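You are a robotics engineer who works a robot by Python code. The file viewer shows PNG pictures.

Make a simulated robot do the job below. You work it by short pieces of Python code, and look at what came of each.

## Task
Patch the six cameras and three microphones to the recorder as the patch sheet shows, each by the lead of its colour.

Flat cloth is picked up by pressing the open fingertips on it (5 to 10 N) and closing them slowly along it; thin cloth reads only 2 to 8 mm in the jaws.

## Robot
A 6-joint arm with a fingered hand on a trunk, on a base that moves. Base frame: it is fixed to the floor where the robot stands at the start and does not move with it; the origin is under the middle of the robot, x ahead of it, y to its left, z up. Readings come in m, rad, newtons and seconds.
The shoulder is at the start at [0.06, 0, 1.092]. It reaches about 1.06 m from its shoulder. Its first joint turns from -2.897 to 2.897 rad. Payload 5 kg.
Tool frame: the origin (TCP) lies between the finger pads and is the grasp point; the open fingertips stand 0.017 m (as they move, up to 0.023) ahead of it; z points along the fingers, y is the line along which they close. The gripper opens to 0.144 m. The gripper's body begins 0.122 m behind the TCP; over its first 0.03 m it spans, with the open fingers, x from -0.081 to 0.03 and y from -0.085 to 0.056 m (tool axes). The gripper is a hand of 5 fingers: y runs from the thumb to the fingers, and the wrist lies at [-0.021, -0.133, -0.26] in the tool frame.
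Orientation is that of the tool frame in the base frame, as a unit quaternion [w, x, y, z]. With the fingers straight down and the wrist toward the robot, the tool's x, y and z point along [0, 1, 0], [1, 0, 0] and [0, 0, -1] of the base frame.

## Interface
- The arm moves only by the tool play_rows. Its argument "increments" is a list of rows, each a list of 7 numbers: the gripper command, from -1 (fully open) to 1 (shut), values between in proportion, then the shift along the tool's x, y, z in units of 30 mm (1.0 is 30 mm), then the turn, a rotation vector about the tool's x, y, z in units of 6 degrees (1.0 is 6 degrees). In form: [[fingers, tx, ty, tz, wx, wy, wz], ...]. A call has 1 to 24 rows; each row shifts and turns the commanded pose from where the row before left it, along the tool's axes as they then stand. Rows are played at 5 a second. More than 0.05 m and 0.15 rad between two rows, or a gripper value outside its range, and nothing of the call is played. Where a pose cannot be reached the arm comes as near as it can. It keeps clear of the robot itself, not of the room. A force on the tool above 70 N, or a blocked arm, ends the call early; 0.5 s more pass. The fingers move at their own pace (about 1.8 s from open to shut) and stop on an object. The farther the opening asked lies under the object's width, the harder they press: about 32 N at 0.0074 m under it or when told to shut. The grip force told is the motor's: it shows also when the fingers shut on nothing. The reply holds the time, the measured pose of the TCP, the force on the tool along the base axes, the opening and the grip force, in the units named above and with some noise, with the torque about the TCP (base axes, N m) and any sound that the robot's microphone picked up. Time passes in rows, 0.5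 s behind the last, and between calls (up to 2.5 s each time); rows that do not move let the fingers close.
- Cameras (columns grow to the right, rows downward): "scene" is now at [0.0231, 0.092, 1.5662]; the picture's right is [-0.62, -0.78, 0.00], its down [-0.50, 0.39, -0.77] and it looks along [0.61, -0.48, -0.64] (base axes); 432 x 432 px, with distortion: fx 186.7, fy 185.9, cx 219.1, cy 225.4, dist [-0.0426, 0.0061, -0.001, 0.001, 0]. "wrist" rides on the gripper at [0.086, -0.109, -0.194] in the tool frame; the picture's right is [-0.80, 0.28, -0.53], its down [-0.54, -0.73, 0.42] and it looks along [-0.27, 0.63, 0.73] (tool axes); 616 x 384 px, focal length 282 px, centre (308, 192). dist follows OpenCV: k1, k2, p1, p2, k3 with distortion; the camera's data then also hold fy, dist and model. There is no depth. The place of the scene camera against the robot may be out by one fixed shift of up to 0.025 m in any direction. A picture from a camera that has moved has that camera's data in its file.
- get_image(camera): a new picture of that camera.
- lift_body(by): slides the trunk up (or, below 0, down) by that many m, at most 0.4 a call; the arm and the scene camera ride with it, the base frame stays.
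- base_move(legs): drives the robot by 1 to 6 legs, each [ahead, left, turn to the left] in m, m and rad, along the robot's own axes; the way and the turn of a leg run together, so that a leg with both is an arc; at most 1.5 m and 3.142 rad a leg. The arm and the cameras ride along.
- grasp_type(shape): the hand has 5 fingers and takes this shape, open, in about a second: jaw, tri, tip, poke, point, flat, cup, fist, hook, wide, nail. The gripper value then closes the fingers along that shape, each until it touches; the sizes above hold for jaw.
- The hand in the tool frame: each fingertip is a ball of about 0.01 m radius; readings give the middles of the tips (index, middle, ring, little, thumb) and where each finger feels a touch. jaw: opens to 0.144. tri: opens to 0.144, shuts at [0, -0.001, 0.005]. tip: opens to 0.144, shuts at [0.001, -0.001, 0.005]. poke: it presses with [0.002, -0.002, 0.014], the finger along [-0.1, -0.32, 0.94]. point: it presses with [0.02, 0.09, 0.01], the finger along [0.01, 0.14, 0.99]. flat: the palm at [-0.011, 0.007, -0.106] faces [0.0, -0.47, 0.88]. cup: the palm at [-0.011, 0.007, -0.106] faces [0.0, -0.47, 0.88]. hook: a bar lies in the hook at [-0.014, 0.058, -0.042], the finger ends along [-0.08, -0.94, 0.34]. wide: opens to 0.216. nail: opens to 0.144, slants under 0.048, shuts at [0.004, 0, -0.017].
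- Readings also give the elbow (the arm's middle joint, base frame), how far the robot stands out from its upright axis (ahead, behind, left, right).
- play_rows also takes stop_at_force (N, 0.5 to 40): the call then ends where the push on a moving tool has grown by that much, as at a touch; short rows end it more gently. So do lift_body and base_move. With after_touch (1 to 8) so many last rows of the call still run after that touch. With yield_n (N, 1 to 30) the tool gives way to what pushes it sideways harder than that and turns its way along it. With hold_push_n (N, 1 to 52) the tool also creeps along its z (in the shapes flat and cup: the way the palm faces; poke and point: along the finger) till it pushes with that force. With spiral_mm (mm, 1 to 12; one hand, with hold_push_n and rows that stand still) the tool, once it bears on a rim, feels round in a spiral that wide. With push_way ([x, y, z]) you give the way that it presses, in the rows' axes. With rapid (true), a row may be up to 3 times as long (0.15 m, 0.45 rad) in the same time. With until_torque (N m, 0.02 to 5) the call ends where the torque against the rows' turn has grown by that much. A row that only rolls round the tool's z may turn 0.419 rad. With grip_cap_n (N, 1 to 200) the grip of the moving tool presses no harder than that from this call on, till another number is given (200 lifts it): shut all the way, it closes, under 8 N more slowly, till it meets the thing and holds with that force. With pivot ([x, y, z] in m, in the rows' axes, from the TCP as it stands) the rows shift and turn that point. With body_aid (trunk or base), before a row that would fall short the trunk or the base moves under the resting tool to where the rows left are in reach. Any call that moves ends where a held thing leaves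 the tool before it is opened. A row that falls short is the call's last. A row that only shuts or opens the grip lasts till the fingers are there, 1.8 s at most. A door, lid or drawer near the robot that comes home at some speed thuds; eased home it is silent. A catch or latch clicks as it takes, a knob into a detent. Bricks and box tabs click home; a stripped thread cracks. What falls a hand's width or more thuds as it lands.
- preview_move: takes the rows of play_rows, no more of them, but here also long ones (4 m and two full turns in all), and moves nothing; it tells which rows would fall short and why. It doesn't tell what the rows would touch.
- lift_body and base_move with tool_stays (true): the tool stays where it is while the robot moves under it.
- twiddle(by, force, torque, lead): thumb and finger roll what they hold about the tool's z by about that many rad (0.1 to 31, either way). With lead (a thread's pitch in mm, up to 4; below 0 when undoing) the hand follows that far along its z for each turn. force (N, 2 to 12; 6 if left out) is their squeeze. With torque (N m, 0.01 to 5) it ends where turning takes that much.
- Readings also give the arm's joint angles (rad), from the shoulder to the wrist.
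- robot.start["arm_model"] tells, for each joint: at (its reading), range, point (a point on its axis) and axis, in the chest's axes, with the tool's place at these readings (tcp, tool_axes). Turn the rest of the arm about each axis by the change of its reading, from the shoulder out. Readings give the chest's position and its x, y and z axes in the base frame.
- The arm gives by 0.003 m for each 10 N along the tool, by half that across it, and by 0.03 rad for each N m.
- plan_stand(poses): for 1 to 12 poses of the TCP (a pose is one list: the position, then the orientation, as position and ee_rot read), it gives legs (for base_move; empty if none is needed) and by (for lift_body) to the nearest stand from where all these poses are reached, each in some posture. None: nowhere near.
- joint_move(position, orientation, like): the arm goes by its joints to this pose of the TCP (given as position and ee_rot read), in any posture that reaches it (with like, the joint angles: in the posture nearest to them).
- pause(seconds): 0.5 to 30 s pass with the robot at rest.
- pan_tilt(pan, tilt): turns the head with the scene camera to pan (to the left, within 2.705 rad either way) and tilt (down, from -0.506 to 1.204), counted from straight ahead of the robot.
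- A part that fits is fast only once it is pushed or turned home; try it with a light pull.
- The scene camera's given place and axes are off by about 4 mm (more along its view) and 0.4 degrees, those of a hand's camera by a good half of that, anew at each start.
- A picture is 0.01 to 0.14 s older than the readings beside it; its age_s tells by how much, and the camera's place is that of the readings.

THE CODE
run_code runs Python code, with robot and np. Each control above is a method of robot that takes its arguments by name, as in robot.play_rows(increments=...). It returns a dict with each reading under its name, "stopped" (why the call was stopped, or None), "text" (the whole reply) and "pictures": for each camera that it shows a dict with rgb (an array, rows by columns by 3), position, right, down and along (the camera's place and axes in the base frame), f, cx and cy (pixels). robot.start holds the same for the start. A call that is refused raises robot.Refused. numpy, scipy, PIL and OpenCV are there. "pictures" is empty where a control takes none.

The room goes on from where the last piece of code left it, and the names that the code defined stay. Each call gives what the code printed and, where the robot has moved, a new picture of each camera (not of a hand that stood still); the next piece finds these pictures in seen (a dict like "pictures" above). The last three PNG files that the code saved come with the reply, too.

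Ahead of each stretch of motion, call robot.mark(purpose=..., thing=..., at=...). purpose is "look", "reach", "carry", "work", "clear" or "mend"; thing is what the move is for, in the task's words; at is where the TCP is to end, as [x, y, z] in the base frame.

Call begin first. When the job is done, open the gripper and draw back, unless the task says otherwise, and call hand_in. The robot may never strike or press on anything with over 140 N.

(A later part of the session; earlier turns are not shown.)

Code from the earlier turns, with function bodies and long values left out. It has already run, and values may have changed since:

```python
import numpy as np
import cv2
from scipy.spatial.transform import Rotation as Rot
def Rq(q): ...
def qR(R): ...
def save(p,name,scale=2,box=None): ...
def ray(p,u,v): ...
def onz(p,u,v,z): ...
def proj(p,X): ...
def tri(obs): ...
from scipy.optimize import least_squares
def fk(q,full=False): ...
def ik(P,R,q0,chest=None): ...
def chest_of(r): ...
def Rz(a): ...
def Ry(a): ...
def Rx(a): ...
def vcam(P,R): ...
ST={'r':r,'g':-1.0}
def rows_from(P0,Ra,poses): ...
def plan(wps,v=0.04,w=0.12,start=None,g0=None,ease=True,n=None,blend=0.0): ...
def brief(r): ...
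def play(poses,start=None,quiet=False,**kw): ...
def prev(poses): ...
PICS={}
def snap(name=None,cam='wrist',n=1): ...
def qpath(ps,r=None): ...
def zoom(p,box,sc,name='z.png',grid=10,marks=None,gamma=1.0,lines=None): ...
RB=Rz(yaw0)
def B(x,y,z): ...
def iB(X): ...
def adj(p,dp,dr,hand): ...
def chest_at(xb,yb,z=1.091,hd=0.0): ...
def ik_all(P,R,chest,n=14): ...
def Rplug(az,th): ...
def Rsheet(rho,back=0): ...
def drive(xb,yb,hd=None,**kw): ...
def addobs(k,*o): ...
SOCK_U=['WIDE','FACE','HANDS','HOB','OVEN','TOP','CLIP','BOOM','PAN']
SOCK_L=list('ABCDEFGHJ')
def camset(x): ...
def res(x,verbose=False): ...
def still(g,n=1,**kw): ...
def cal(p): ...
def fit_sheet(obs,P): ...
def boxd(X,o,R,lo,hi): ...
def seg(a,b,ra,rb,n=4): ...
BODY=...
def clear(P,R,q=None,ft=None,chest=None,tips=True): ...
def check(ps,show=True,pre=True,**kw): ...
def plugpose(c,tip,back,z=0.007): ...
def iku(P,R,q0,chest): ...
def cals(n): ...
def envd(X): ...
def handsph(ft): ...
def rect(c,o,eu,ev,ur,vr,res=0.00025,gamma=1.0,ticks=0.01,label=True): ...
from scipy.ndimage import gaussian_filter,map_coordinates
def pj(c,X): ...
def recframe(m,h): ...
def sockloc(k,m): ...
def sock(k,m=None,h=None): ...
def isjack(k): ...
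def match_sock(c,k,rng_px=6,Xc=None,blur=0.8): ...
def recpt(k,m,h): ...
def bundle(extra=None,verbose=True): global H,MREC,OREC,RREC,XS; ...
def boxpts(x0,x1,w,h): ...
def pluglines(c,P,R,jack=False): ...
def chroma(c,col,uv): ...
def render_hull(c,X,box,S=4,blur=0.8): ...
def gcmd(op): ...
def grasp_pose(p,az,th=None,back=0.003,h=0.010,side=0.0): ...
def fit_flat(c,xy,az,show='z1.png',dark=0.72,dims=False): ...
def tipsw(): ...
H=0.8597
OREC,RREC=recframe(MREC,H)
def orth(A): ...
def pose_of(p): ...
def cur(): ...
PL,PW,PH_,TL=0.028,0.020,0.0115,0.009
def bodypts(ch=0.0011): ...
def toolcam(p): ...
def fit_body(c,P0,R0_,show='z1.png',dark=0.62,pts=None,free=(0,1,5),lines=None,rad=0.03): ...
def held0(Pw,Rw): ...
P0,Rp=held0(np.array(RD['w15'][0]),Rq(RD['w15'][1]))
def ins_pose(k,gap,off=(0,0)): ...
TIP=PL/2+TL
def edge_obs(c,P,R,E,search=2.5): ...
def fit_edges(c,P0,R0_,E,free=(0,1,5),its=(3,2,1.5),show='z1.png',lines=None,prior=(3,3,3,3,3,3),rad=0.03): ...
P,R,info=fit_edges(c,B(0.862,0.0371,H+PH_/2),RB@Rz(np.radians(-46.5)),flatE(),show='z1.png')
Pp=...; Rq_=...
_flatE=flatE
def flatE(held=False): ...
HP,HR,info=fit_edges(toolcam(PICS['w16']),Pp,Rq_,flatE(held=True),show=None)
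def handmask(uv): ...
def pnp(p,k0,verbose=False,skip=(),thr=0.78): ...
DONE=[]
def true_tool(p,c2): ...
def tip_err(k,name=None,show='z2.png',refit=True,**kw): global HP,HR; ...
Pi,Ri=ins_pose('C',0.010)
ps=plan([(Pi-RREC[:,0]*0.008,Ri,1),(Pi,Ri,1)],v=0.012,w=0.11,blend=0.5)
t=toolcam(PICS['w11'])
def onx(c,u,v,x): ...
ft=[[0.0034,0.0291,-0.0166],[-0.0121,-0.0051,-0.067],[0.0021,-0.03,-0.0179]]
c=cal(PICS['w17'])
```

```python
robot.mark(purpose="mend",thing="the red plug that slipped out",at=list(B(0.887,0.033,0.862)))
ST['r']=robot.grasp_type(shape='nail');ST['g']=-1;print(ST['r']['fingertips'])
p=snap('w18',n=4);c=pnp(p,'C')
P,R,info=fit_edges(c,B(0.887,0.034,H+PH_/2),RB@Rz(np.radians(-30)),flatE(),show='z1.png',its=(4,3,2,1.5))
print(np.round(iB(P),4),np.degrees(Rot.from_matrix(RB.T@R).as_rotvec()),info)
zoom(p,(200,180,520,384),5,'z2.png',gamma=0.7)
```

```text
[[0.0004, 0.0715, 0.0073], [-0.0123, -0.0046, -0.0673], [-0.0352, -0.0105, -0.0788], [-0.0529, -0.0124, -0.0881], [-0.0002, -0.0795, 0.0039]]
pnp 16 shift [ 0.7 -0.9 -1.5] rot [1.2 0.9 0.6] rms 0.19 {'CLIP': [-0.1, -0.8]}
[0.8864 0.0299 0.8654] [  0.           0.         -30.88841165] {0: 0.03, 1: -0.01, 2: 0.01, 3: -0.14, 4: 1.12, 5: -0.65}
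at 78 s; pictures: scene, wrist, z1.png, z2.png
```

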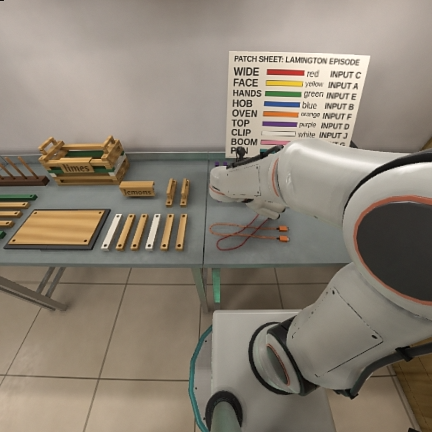

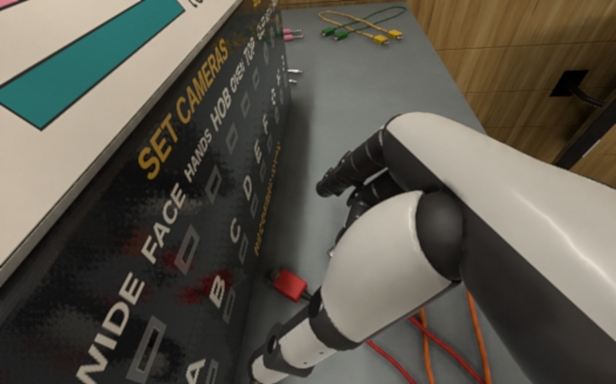

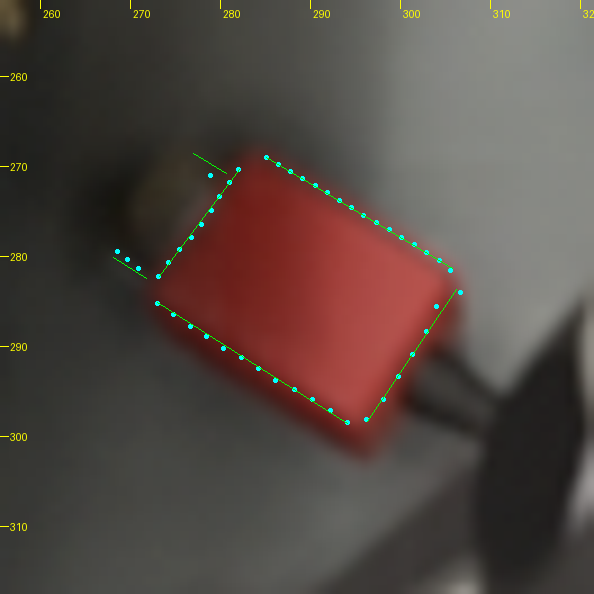

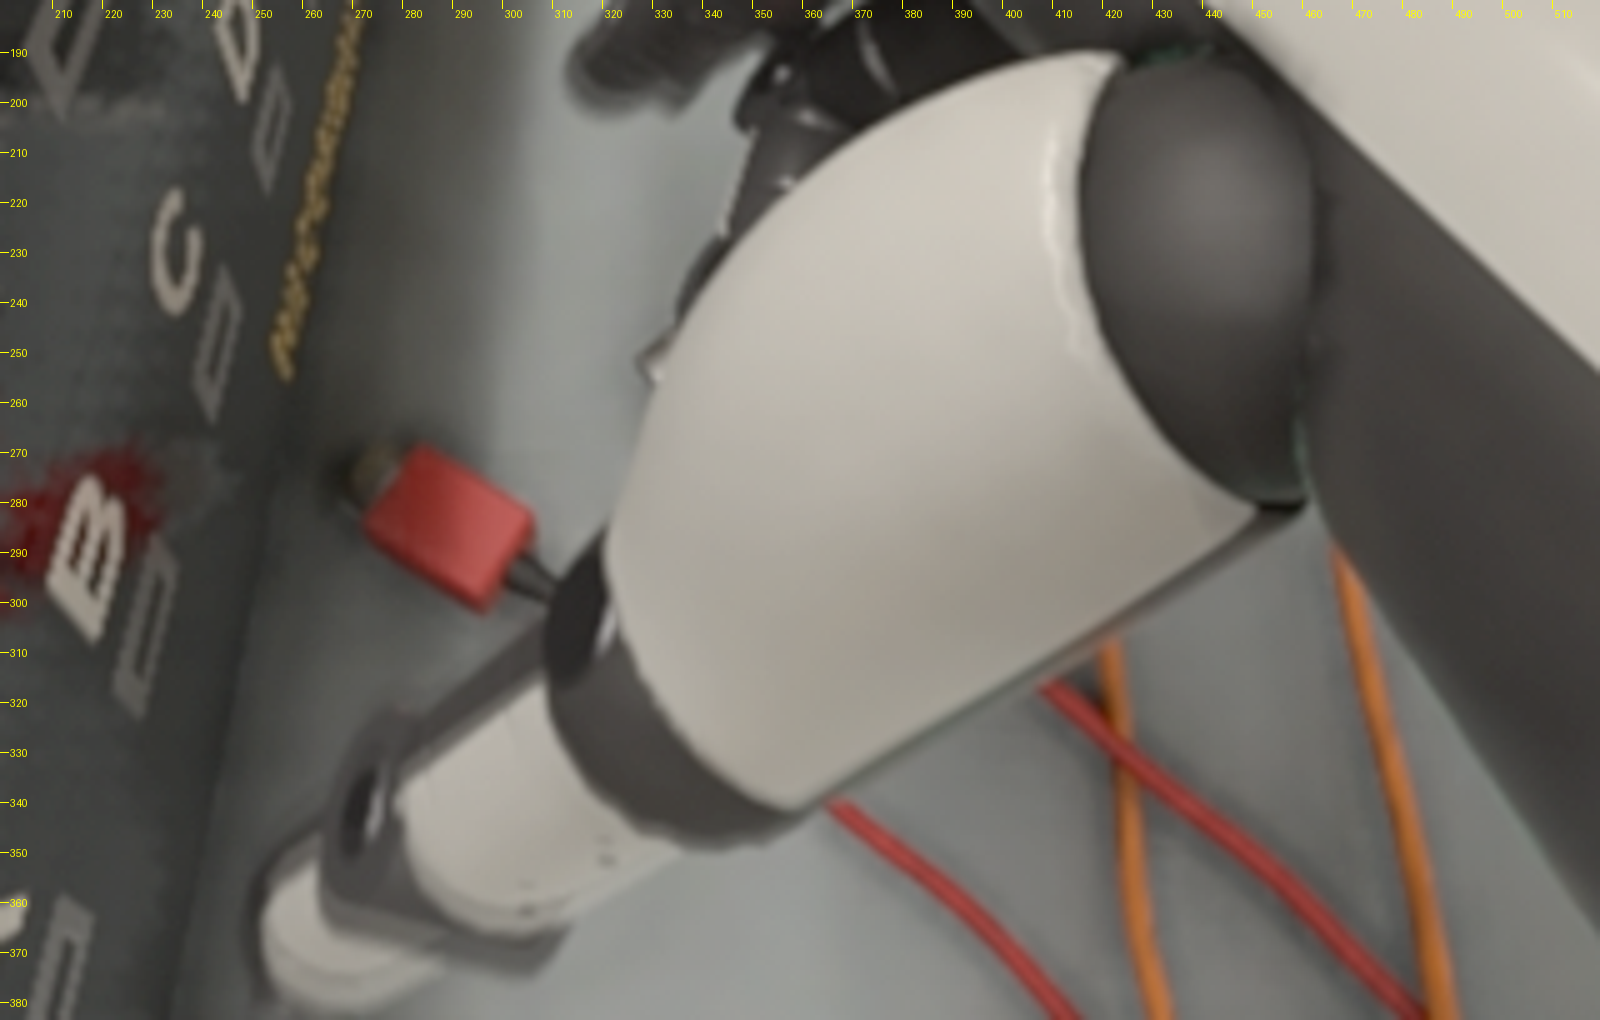

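```python
TH=np.radians(29);FP=np.array([0.003,-0.0005,-0.017])
NFT=[[0.0034,0.0291,-0.0166],[-0.0121,-0.0051,-0.067],[-0.0352,-0.0097,-0.0784],[-0.0513,-0.0123,-0.0885],[0.0021,-0.03,-0.0179]]
def handsph(ft):
    S=list(BODY)
    for i,(f,k) in enumerate(zip(ft[:4],[(0.012,0.04,-0.10),(-0.014,0.04,-0.10),(-0.038,0.038,-0.10),(-0.062,0.032,-0.11)])):
        f=np.array(f);k=np.array(k)
        if f[2]<-0.05:
            z=[0,-0.041,-0.053,-0.066][i];m=np.array([k[0],0.044,z]);m2=np.array([f[0],0.004,z]);S+=seg(f,m2,0.01,0.011,2)+seg(m2,m,0.011,0.011,3)+seg(m,k,0.011,0.013,3)
        else:
            m=np.array([0.007,max(f[1]+0.02,0.055),-0.052]);S+=seg(f,m,0.01,0.012)+seg(m,k,0.012,0.013,3)
    t=np.array(ft[4]);m=np.array([0.003,t[1]-0.03,-0.038]);S+=seg(t,m,0.011,0.014,3)+seg(m,(0.008,-0.06,-0.10),0.014,0.022,4)
    return np.array(S)
pr=iB(P)
for azh in(-12,-15,-18,-21):
    Pg,Rg=grasp_pose(pr,np.radians(azh),back=0.002,h=0.011,side=0.003);print(azh,{k:round(v,4) for k,v in clear(Pg,Rg,ft=NFT,tips=False).items() if v<0.05})
azh=np.radians(-16);Pg,Rg=grasp_pose(pr,azh,back=0.002,h=0.011,side=0.003)
g=gcmd(0.034)
ps=plan([(Pg+[0,0,0.022],Rg,g)],n=7)
ps=[(a,b,g) for a,b,_ in ps]
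if check(ps,ft=NFT):
    play(ps);p=snap('w19',n=1);p=snap('w19',n=1);p=snap('w19',n=3);c=pnp(p,'C');Pt,Rt=true_tool(p,c)
    zoom(c,(240,190,360,330),7,'z2.png',gamma=0.7,lines=pluglines(c,P,R));print(ST['r']['fingertips'],np.round(iB(Pt-cur()[0])*1000,1))
```

```text
-12 {'bench': 0.0079, 'rec': 0.0132, 'sheet': 0.0072}
-15 {'bench': 0.0079, 'rec': 0.0077, 'sheet': 0.0018}
-18 {'bench': 0.0079, 'rec': 0.0027, 'sheet': -0.0036}
-21 {'bench': 0.0079, 'rec': -0.0017, 'sheet': -0.0089}
7 rows; ikerr 0.0 max dq 0.03 end q [-0.35  0.19  2.08 -1.29  1.34  2.5 ] {'bench': (0.022, 6), 'rec': (0.018, 6), 'sheet': (0.011, 6)}
t:82.0 | position:[0.8606, -0.2327, 0.875] | ee_rot:[0.07, 0.928, -0.275, 0.241] | ft_force:[0.4, -0.8, -0.7] | ft_torque:[-0.02, 0.0, 0.0] | opening:0.0379 | finger_force:0.1 | joint angles:[-0.34, 0.182, 0.0, 2.082, -1.283, 1.332, 2.498] | stopped: None
    joints allow a turn about the tool's z of : [1.571, -1.222]
    stops so far : 1
pnp 3 shift [ 2.4 -1.6 -2.1] rot [-0.4 -0.3  0.1] rms 0.04 {}
[[0.0026, 0.0287, -0.0158], [-0.0123, -0.0046, -0.0673], [-0.0352, -0.0105, -0.0788], [-0.0511, -0.0109, -0.0875], [0.0022, -0.0314, -0.0181]] [ 2.4 -1.5 -2.1]
at 82 s; pictures: scene, wrist, z2.png
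```

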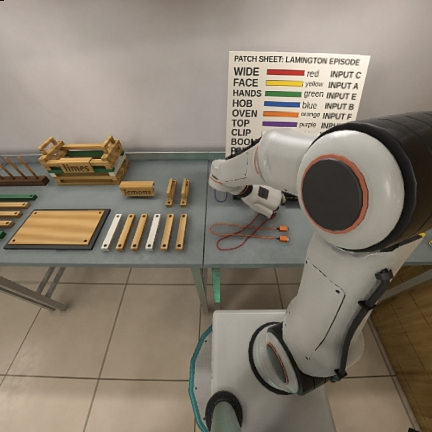

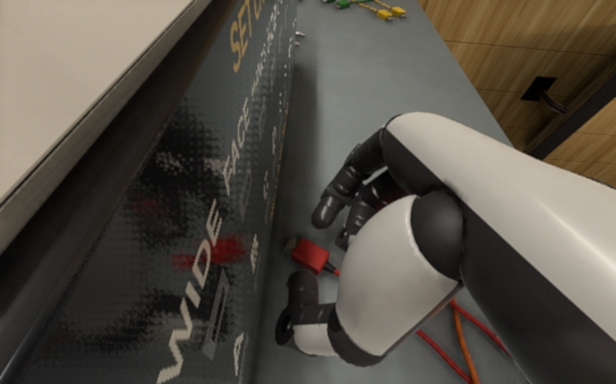

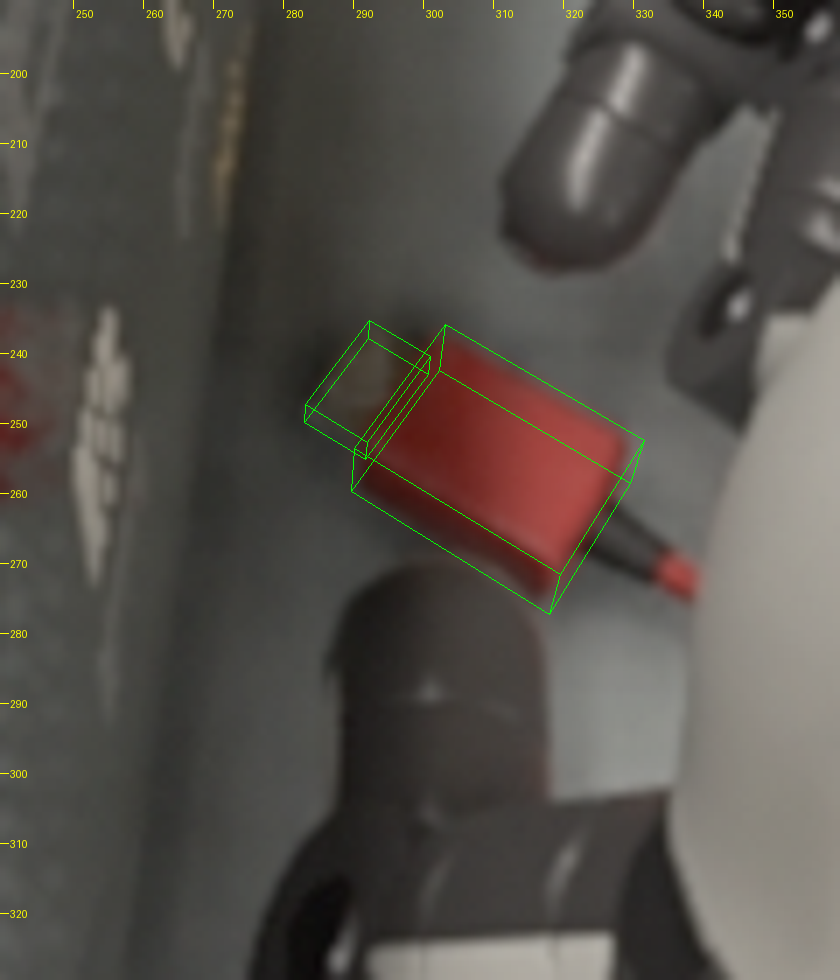

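```python
def touches(r):
    P,R=np.array(r['position']),Rq(r['ee_rot'])
    print('touch world',[None if t is None else np.round(iB(P+R@np.array(t))-[0,0,H],4).tolist() for t in r.get('touch',[])])
def descend(Pg,Rg,f=3,extra=0.006):
    g=ST['g'];P,R=cur();z=P[2]-Pg[2];hs=[h for h in(0.02,0.012,0.007,0.004,0.002,0,-0.002,-0.004,-0.006) if h<z-0.003 and h>=-extra]
    r=play([(Pg+[0,0,h],Rg,g) for h in hs],stop_at_force=f);touches(r);print('tips',tipsw()-[0,0,H]);return r
Pg2=Pg-B(0.001,0,0)
r=descend(Pg2,Rg)
p=snap('w20',n=3);zoom(p,(240,190,360,330),7,'z2.png',gamma=0.7)
```

```text
t:83.6 | position:[0.8612, -0.2346, 0.8606] | ee_rot:[0.074, 0.927, -0.278, 0.239] | ft_force:[-0.8, -0.1, -0.2] | ft_torque:[0.01, 0.02, 0.03] | opening:0.0338 | finger_force:0.2 | joint angles:[-0.344, 0.216, 0.0, 2.084, -1.293, 1.321, 2.539] | stopped: stopped in row 5: the force on the tool changed by as much as was asked; the commanded pose now lies on the row's line, as far along as the tool got
    touch : [None, None, [-0.0478, 0.0343, -0.0398], None, None]
    joints allow a turn about the tool's z of : [1.571, -1.222]
    stops so far : 1
    stopped in row 5 : the force on the tool changed by as much as was asked; the commanded pose now lies on the row's line, as far along as the tool got
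touch world [None, None, [0.8238, 0.0146, 0.0127], None, None]
tips [[0.8777 0.0072 0.0153]
 [0.8918 0.06   0.0165]]
at 84 s; pictures: scene, wrist, z2.png
```

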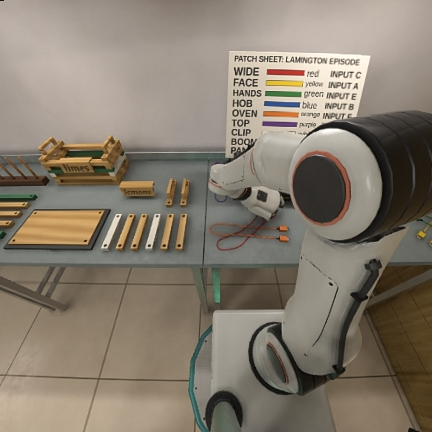

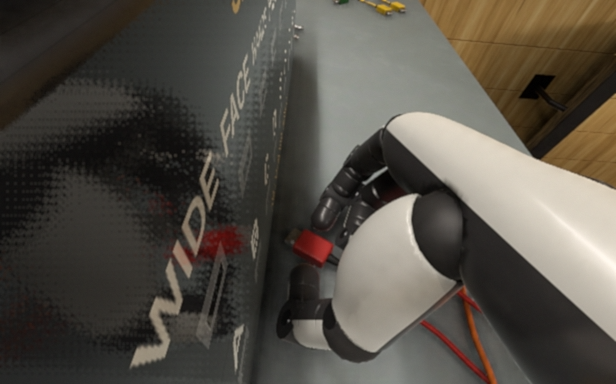

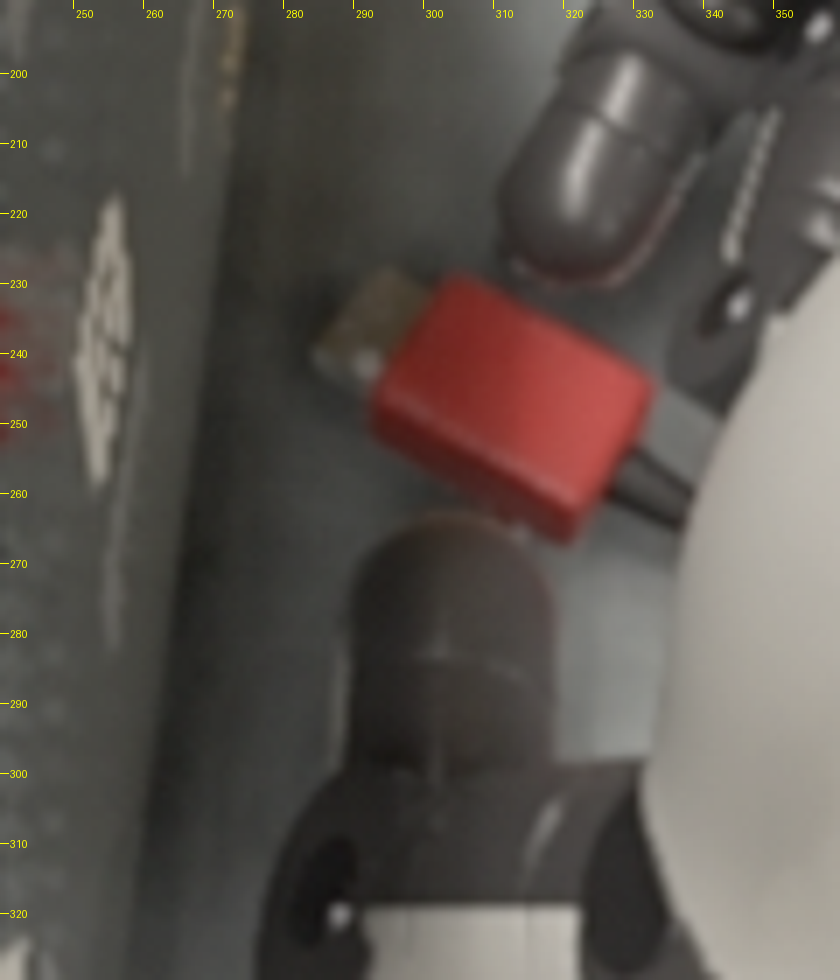

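```python
P,R=cur()
r=play([(P+[0,0,0.0008],R,ST['g']),(P+[0,0,0.0008],R,1),(P+[0,0,0.0008],R,1),(P+[0,0,0.0008],R,1)],grip_cap_n=7);touches(r);print(r['fingertips'])
p=snap('w21',n=3);zoom(p,(240,190,360,330),7,'z2.png',gamma=0.7)
```

```text
t:85.8 | position:[0.8613, -0.234, 0.8611] | ee_rot:[0.074, 0.927, -0.278, 0.24] | ft_force:[0.8, -0.1, 2.9] | ft_torque:[0.01, -0.02, 0.01] | opening:0.0126 | finger_force:7.2 | joint angles:[-0.344, 0.215, 0.0, 2.084, -1.293, 1.319, 2.539] | stopped: None
    mean force : [-0.04, 0.19, 1.71]
    touch : [[0.0022, 0.0077, -0.0097], None, None, None, [-0.0024, -0.0121, -0.01]]
    joints allow a turn about the tool's z of : [1.571, -1.222]
    stops so far : 1
touch world [[0.8872, 0.0244, 0.011], None, None, None, [0.8887, 0.0446, 0.0089]]
[[0.004, 0.0158, -0.016], [-0.0118, -0.0058, -0.0798], [-0.0351, -0.0088, -0.09], [-0.0516, -0.0079, -0.0982], [0.0031, -0.0216, -0.0177]]
at 86 s; pictures: scene, wrist, z2.png
```

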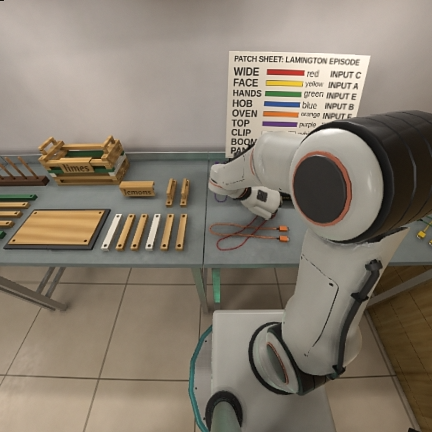

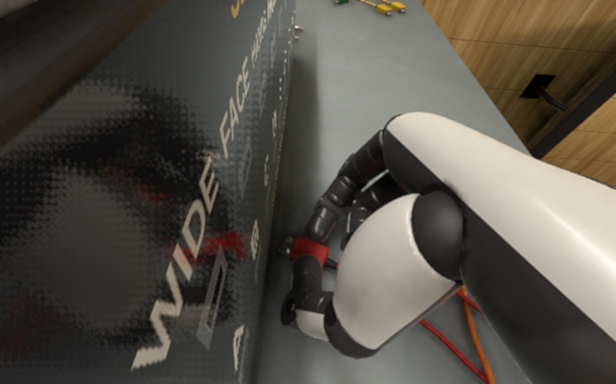

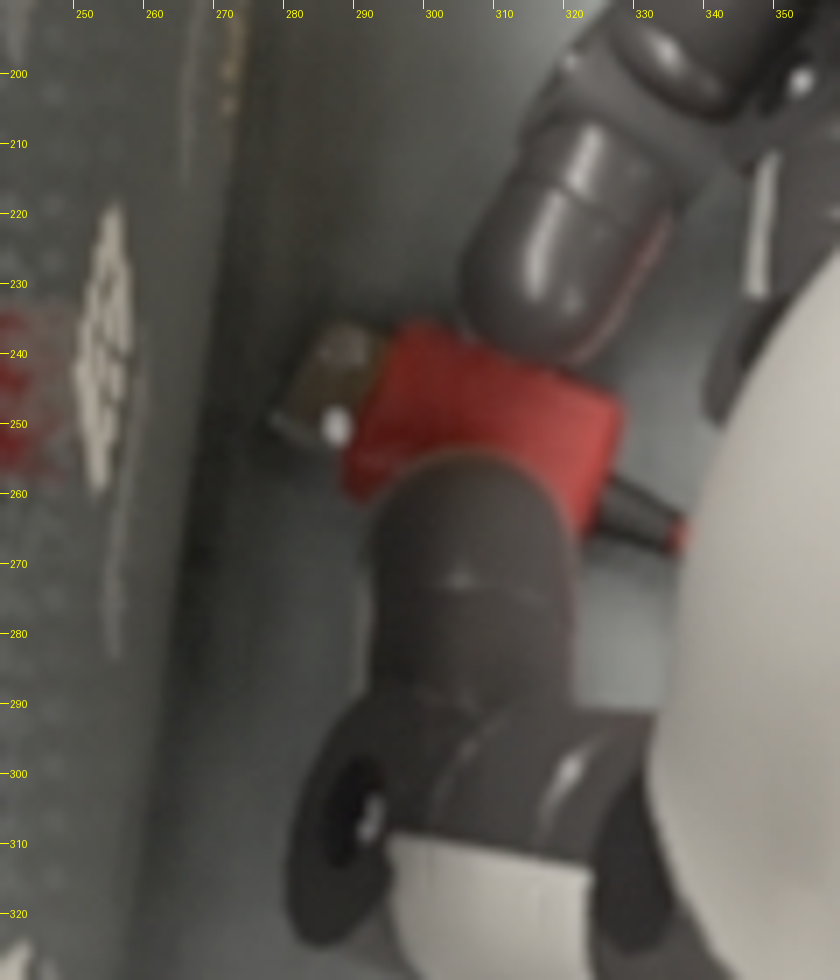

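```python
r=still(1.0,2,grip_cap_n=1.5);touches(r)
P,R=cur()
r=play([(P-[0,0,0.001*i],R,1) for i in range(1,7)],stop_at_force=5);touches(r);print(tipsw()-[0,0,H])
p=snap('w22',n=3);zoom(p,(240,190,360,330),7,'z2.png',gamma=0.7)
```

```text
t:86.7 | position:[0.8612, -0.234, 0.8611] | ee_rot:[0.074, 0.927, -0.278, 0.24] | ft_force:[-0.4, -1.0, 2.3] | ft_torque:[0.01, 0.02, -0.02] | opening:0.0129 | finger_force:2.1 | joint angles:[-0.344, 0.215, 0.0, 2.084, -1.293, 1.319, 2.539] | stopped: None
    mean force : [-0.25, 0.01, 2.44]
    touch : [[0.0034, 0.0078, -0.0111], None, None, None, [-0.0014, -0.0131, -0.0097]]
    joints allow a turn about the tool's z of : [1.571, -1.222]
    stops so far : 1
touch world [[0.8874, 0.0242, 0.0128], None, None, None, [0.8899, 0.0452, 0.0091]]
t:88.2 | position:[0.8604, -0.2339, 0.8599] | ee_rot:[0.074, 0.927, -0.278, 0.24] | ft_force:[0.7, -0.2, 1.9] | ft_torque:[0.0, 0.01, -0.02] | opening:0.0124 | finger_force:1.6 | joint angles:[-0.344, 0.215, 0.0, 2.086, -1.293, 1.319, 2.541] | stopped: stopped in row 5: the force on the tool changed by as much as was asked; the commanded pose now lies on the row's line, as far along as the tool got
    touch : [[0.0031, 0.0078, -0.0109], None, None, None, [-0.0015, -0.0132, -0.0122]]
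    joints allow a turn about the tool's z of : [1.571, -1.222]
    stops so far : 1
    stopped in row 5 : the force on the tool changed by as much as was asked; the commanded pose now lies on the row's line, as far along as the tool got
touch world [[0.8864, 0.0241, 0.0113], None, None, None, [0.8878, 0.0455, 0.0101]]
[[0.883  0.0168 0.0164]
 [0.8916 0.0538 0.0183]]
at 88 s; pictures: scene, wrist, z2.png
```

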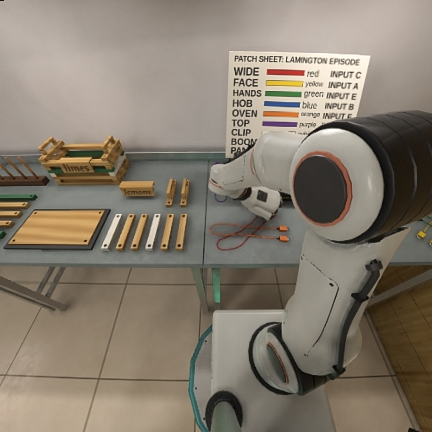

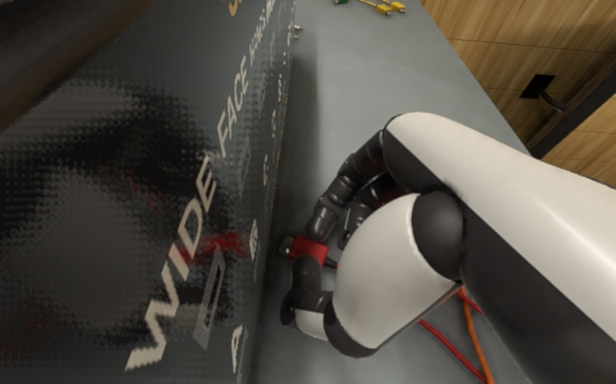

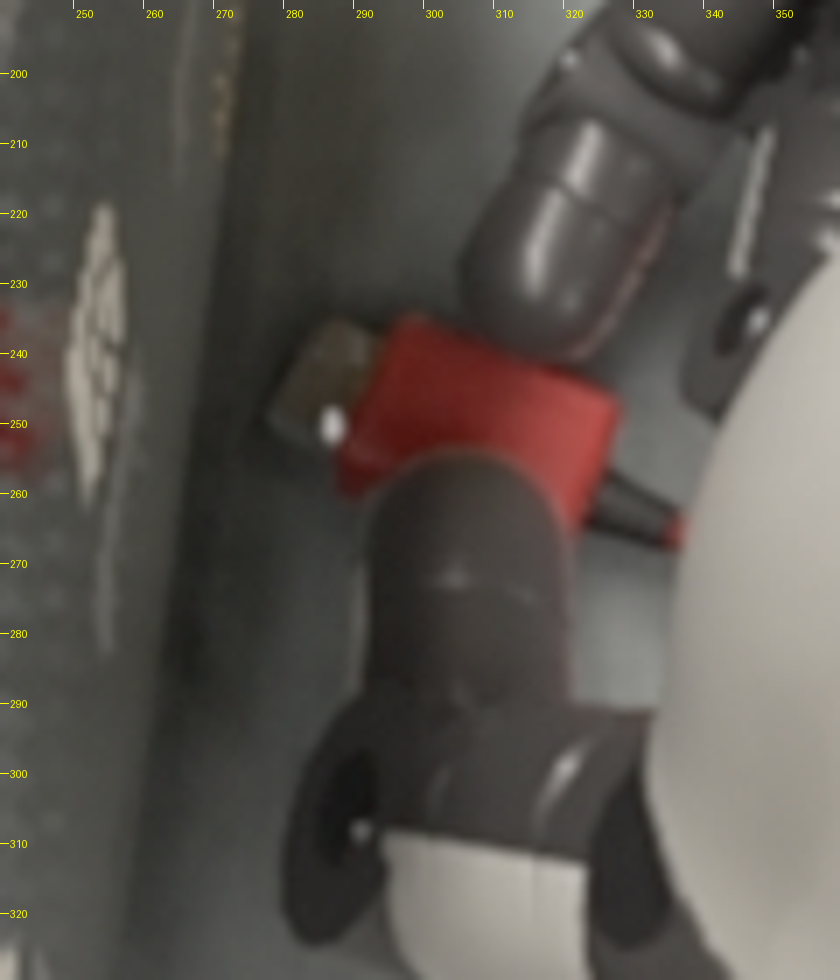

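```python
TH=np.radians(25)
P,R=cur();Fw=iB(P+R@FP);print(Fw)
Pn,Rn=grasp_pose((0.848,0.078),np.radians(-22),back=0,h=Fw[2]-H+0.0012)
still(1.0,1,grip_cap_n=6)
ps=plan([(Pn,Rn,1)],v=0.009)
check(ps,pre=False,tips=False)
r=play(ps);touches(r)
r=still(gcmd(0.03),2)
p=snap('w23',n=1);p=snap('w23',n=3);zoom(p,(200,170,420,384),5,'z2.png',gamma=0.7)
```

```text
[0.88591826 0.03343959 0.87743538]
t:88.8 | position:[0.8602, -0.2339, 0.8596] | ee_rot:[0.074, 0.927, -0.278, 0.24] | ft_force:[1.5, 0.7, 1.7] | ft_torque:[-0.01, -0.01, 0.01] | opening:0.013 | finger_force:5.8 | joint angles:[-0.344, 0.215, 0.0, 2.086, -1.293, 1.319, 2.541] | stopped: None
    mean force : [0.8, 0.18, 2.28]
    touch : [[0.003, 0.0077, -0.0108], None, None, None, [-0.0002, -0.0115, -0.01]]
    joints allow a turn about the tool's z of : [1.571, -1.222]
    stops so far : 1
8 rows; ikerr 0.0 max dq 0.03 end q [-0.45  0.23  2.04 -1.2   1.51  2.49] {'bench': (0.018, 0), 'rec': (0.01, 0), 'sheet': (0.004, 0)}
t:90.7 | position:[0.8374, -0.1789, 0.8621] | ee_rot:[0.073, 0.919, -0.327, 0.207] | ft_force:[0.1, -0.2, 0.4] | ft_torque:[0.0, -0.01, -0.02] | opening:0.0117 | finger_force:2.8 | joint angles:[-0.447, 0.222, 0.0, 2.042, -1.199, 1.499, 2.498] | stopped: None
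    touch : [[-0.0004, 0.0072, -0.0089], None, None, None, [-0.0026, -0.012, -0.0079]]
    joints allow a turn about the tool's z of : [1.222, -1.222]
    stops so far : 1
touch world [[0.8463, 0.0714, 0.0103], None, None, None, [0.852, 0.0898, 0.0084]]
t:92.5 | position:[0.8373, -0.1793, 0.862] | ee_rot:[0.072, 0.919, -0.327, 0.208] | ft_force:[0.2, 0.0, -0.1] | ft_torque:[-0.03, -0.01, -0.02] | opening:0.0295 | finger_force:0.0 | joint angles:[-0.447, 0.222, 0.0, 2.042, -1.197, 1.497, 2.496] | stopped: None
    mean force : [-0.11, 0.01, 0.01]
    joints allow a turn about the tool's z of : [1.222, -1.222]
    stops so far : 1
at 93 s; pictures: scene, wrist, z2.png
```

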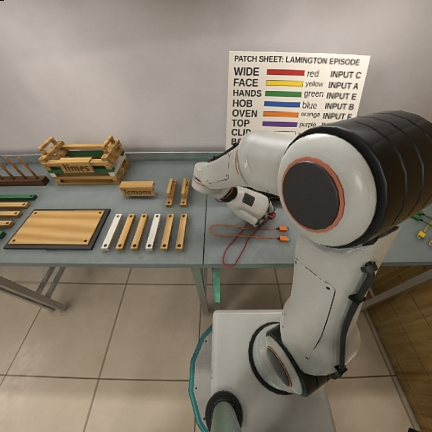

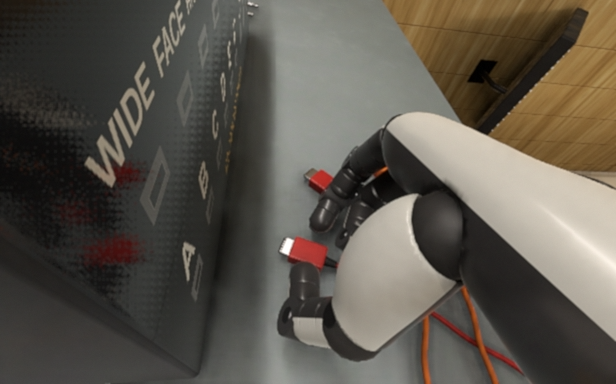

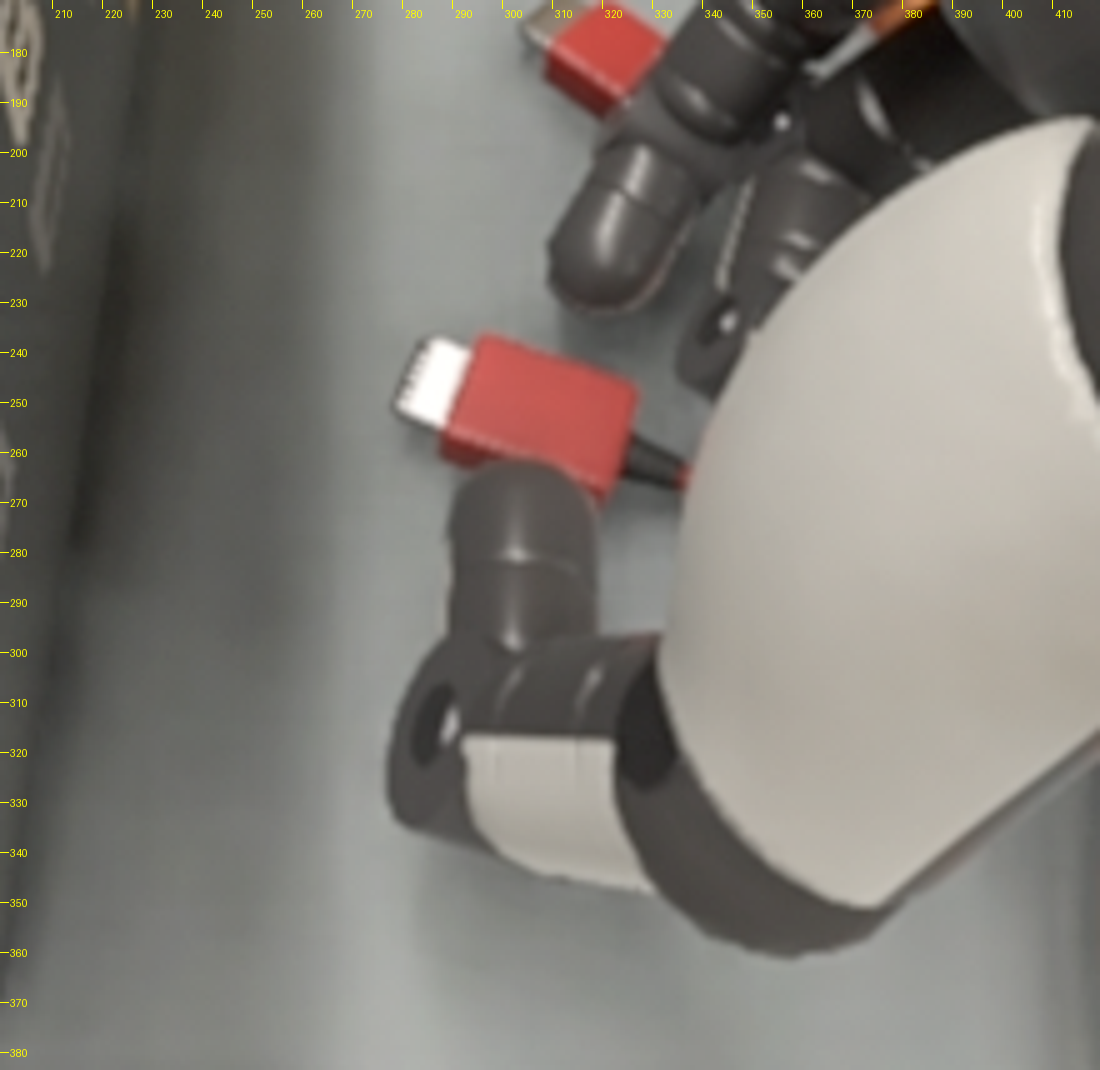

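```python
PH_=0.012
_fe=_flatE
def flatE(held=False): return _fe(held=held,zt=5.75)[:6]
def flat_fit(p,xy,az,show='z1.png',held=False,its=(4,3,2,1.5)):
    c=cal(p);P,R,info=fit_edges(c,B(xy[0],xy[1],H+PH_/2),RB@Rz(az),flatE(held),show=show,its=its,prior=(6,6,6,6,6,6))
    a=Rot.from_matrix(RB.T@R).as_rotvec()[2];print('plug',np.round(iB(P),4),round(np.degrees(a),1),info);return iB(P),a
x0=iB(onz(cal(PICS['w23']),308,250,H+PH_))
pr,azr=flat_fit(PICS['w23'],x0,np.radians(-27),held=True)
Pg,Rg=grasp_pose(pr,azr+np.radians(2),back=0.001,h=0.0115,side=-0.001)
print({k:round(v,4) for k,v in clear(Pg,Rg,ft=NFT,tips=False).items() if v<0.05},np.round(iB(Pg-cur()[0]),4))
r=descend(Pg,Rg)
p=snap('w24',n=3);zoom(p,(240,190,360,330),7,'z2.png',gamma=0.7)
```

```text
plug [0.8524 0.0816 0.8657] -23.6 {0: -0.02, 1: -0.14, 2: 0.2, 3: -0.11, 4: -0.16, 5: -0.16}
{'bench': 0.0087, 'rec': 0.0283, 'sheet': 0.0093} [ 0.002   0.0021 -0.0072]
t:94.0 | position:[0.8415, -0.1801, 0.8554] | ee_rot:[0.072, 0.921, -0.322, 0.208] | ft_force:[-1.1, 0.0, 2.1] | ft_torque:[-0.07, 0.04, -0.04] | opening:0.0295 | finger_force:0.0 | joint angles:[-0.449, 0.237, 0.0, 2.04, -1.199, 1.484, 2.506] | stopped: stopped in row 5: the force on the tool changed by as much as was asked; the commanded pose now lies on the row's line, as far along as the tool got
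    touch : [[-0.0031, 0.0181, -0.007], None, None, None, None]
    joints allow a turn about the tool's z of : [1.222, -1.396]
    stops so far : 1
    stopped in row 5 : the force on the tool changed by as much as was asked; the commanded pose now lies on the row's line, as far along as the tool got
touch world [[0.8451, 0.0619, 0.0007], None, None, None, None]
tips [[0.843  0.0548 0.0125]
 [0.861  0.1039 0.0142]]
at 94 s; pictures: scene, wrist, z1.png, z2.png
```

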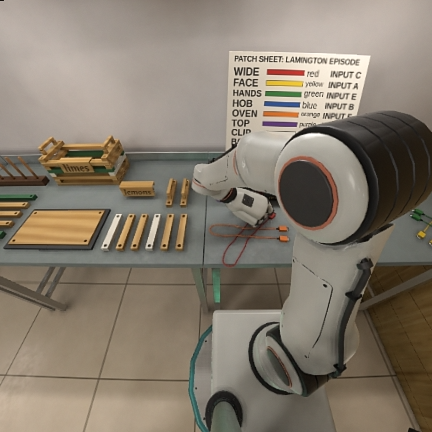

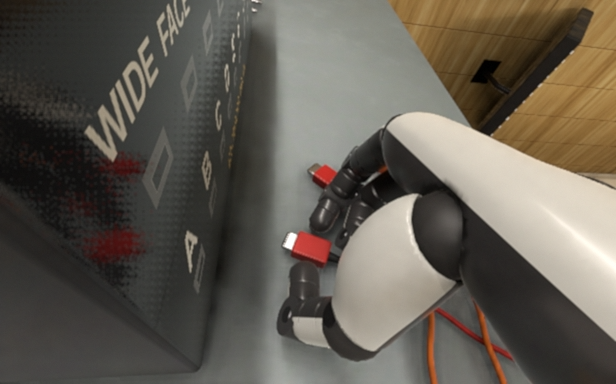

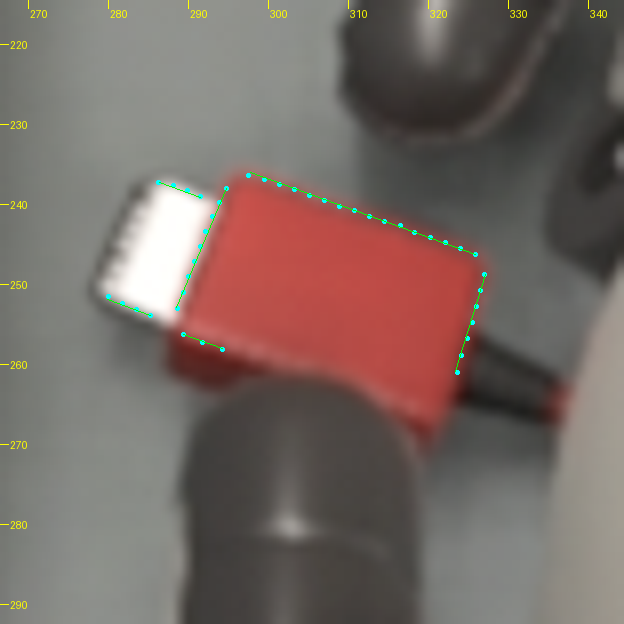

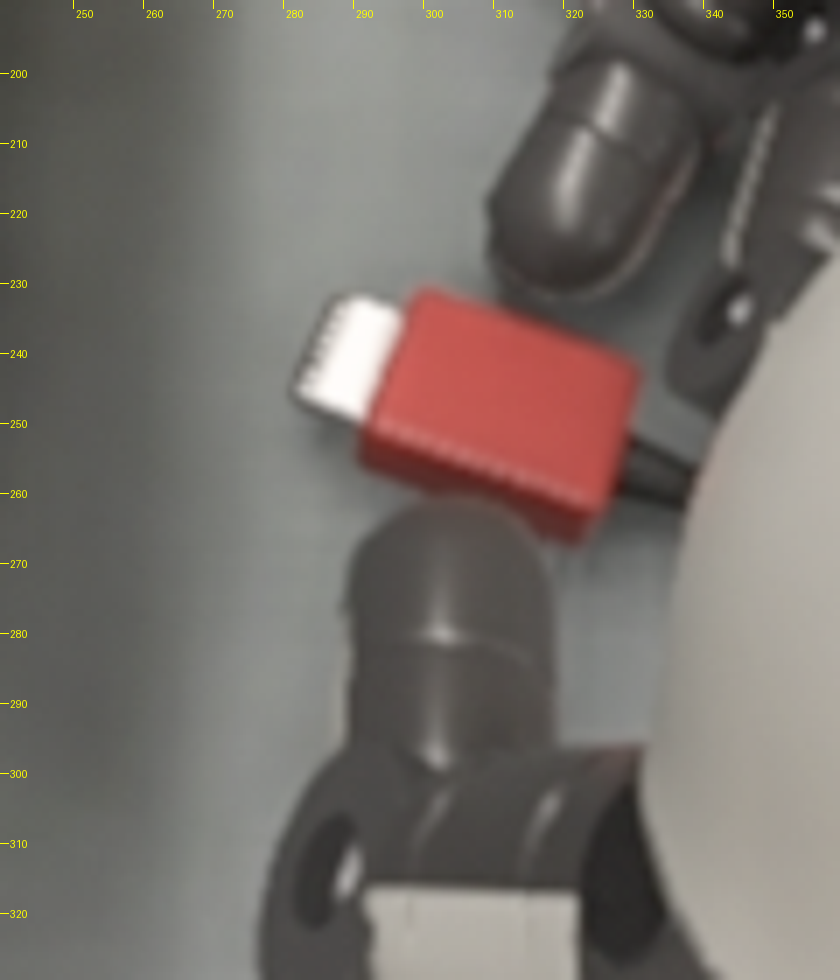

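```python
r=still(1.0,4,grip_cap_n=20);touches(r);print(r['fingertips'])
p=snap('w25',n=3);zoom(p,(240,190,360,330),7,'z2.png',gamma=0.7)
```

```text
t:96.0 | position:[0.8418, -0.18, 0.8549] | ee_rot:[0.072, 0.921, -0.322, 0.208] | ft_force:[0.1, -0.1, -0.3] | ft_torque:[-0.02, 0.01, -0.02] | opening:0.0144 | finger_force:9.9 | joint angles:[-0.449, 0.237, 0.0, 2.04, -1.197, 1.482, 2.508] | stopped: None
    mean force : [-0.09, 0.09, 0.53]
    touch : [[0.0031, 0.0099, -0.0164], None, None, None, [0.0022, -0.011, -0.0173]]
    joints allow a turn about the tool's z of : [1.222, -1.396]
    stops so far : 1
touch world [[0.8498, 0.0691, 0.0113], None, None, None, [0.8563, 0.089, 0.0118]]
[[0.0036, 0.0162, -0.0158], [-0.0124, -0.0044, -0.0819], [-0.0363, -0.008, -0.0915], [-0.0524, -0.008, -0.1], [0.003, -0.02, -0.0175]]
at 96 s; pictures: scene, wrist, z2.png
```

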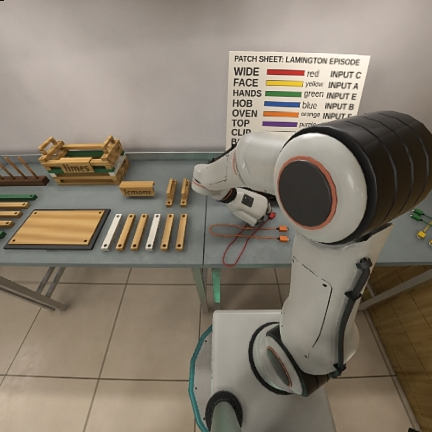

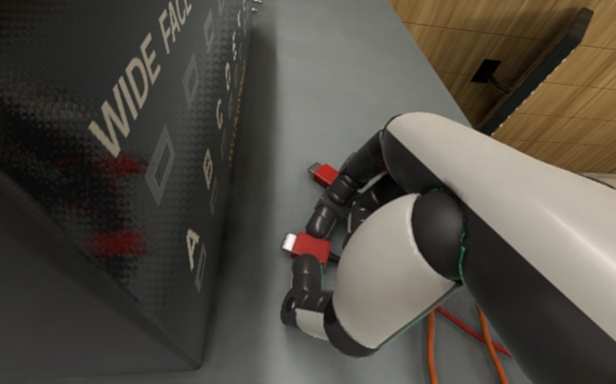

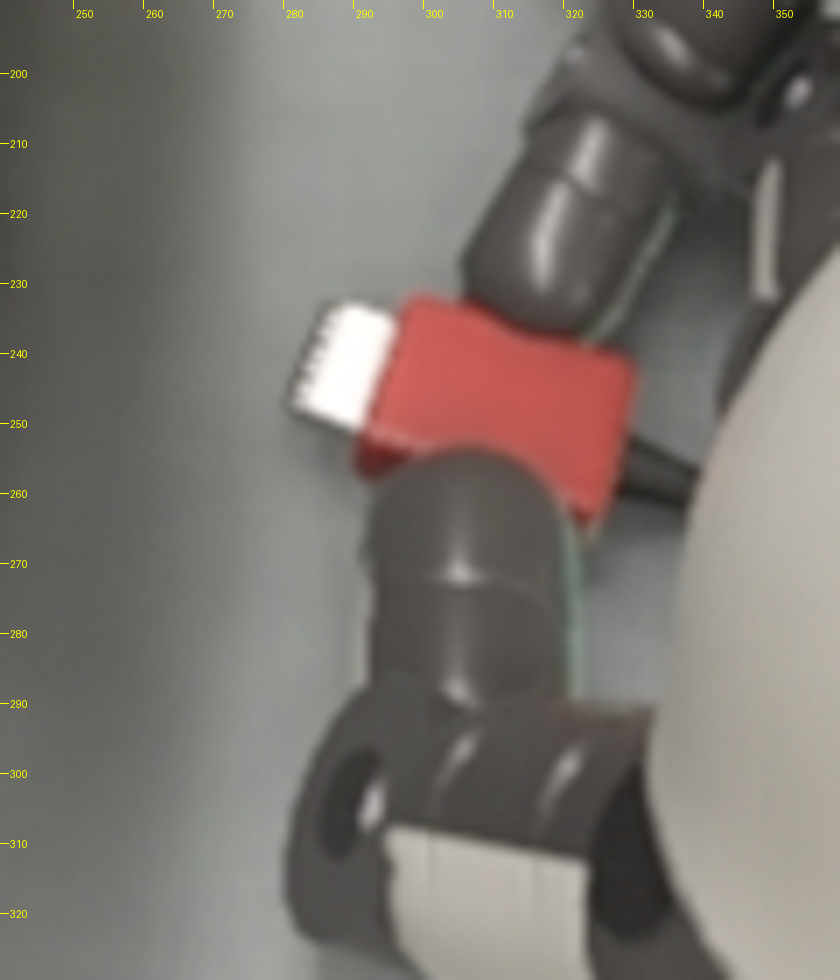

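```python
def grab_fit(p,Pw=None,Rw=None,show='z1.png'):
    global HP,HR,HP0,HR0
    r=ST['r'];Pw=np.array(r['position']);Rw=pose_of(p)[1];Pw=(Pw+pose_of(p)[0])/2
    P0,Rp=held0(Pw,Rw);P0=P0-Rp[:,0]*0.003
    HP,HR,info=fit_edges(toolcam(p),P0,Rp,flatE(True),show=show,its=(4,3,2,1.5),prior=(6,6,6,6,6,6))
    HP0,HR0=HP.copy(),HR.copy()
    print('held',np.round(Rp.T@(HP-FP)*1000,2),np.round(np.degrees(Rot.from_matrix(Rp.T@HR).as_rotvec()),1),info)
grab_fit(PICS['w25'])
robot.mark(purpose="carry",thing="the red plug to input C",at=list(ins_pose('C',-TL)[0]))
P,R=cur();Pi,Ri=ins_pose('C',0.035)
ps=plan([(P+[0,0,0.016],R,1),(Pi,Ri,1)],v=0.011,w=0.06,blend=1)
if check(ps,tips=False):
    r=play(ps);touches(r);print(r.get('touch'))
    if not r['stopped']: snap();e,ang=tip_err('C','w26',verbose=True)
```

```text
held [ 1.    2.54 -6.19] [ 0.  -0.  -0.5] {0: -0.1, 1: -0.09, 2: 0.13, 3: -0.02, 4: -0.31, 5: -0.14}
10 rows; ikerr 0.0 max dq 0.06 end q [-0.27 -0.03  2.23 -1.26  1.15  2.25] {'bench': (0.021, 0), 'rec': (0.03, 0), 'sheet': (0.012, 0)}
t:98.4 | position:[0.8339, -0.2394, 0.9028] | ee_rot:[0.031, 0.964, -0.152, 0.216] | ft_force:[-0.5, 0.1, -0.5] | ft_torque:[-0.04, -0.02, 0.0] | opening:0.0143 | finger_force:8.6 | joint angles:[-0.264, -0.033, 0.0, 2.231, -1.25, 1.14, 2.248] | stopped: None
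    touch : [[0.0042, 0.0088, -0.016], None, None, None, [0.0025, -0.0109, -0.0181]]
    joints allow a turn about the tool's z of : [2.269, -0.873]
    stops so far : 1
touch world [[0.8643, 0.0089, 0.0593], None, None, None, [0.8621, 0.0286, 0.0606]]
[[0.0042, 0.0088, -0.016], None, None, None, [0.0025, -0.0109, -0.0181]]
pnp 13 shift [ 2.6 -0.3 -0.1] rot [-1.3  1.3  0.5] rms 0.29 {'WIDE': [-0.1, 0.0], 'FACE': [0.2, -0.4], 'HOB': [-0.3, 0.5], 'OVEN': [-0.1, 0.1], 'TOP': [-0.0, -0.0], 'CLIP': [0.3, -1.0], 'B': [0.0, -0.0], 'C': [0.2, -0.2], 'D': [-0.1, 0.4], 'E': [0.1, -0.0], 'F': [0.0, 0.1], 'H': [-0.2, 0.2], 'J': [0.0, -0.4]}
in hand moved [ 0.   0.1 -0. ] [-0.   0.  -1.5] {0: -0.17, 1: 0.05, 2: -0.03, 3: 0.09, 4: -0.43, 5: -0.01}
tip-socket (in,left,up) mm [-34.06  -0.72  -0.58] angles [ 0.1  0.  -1.5]
at 99 s; pictures: scene, wrist, z1.png, z2.png
```

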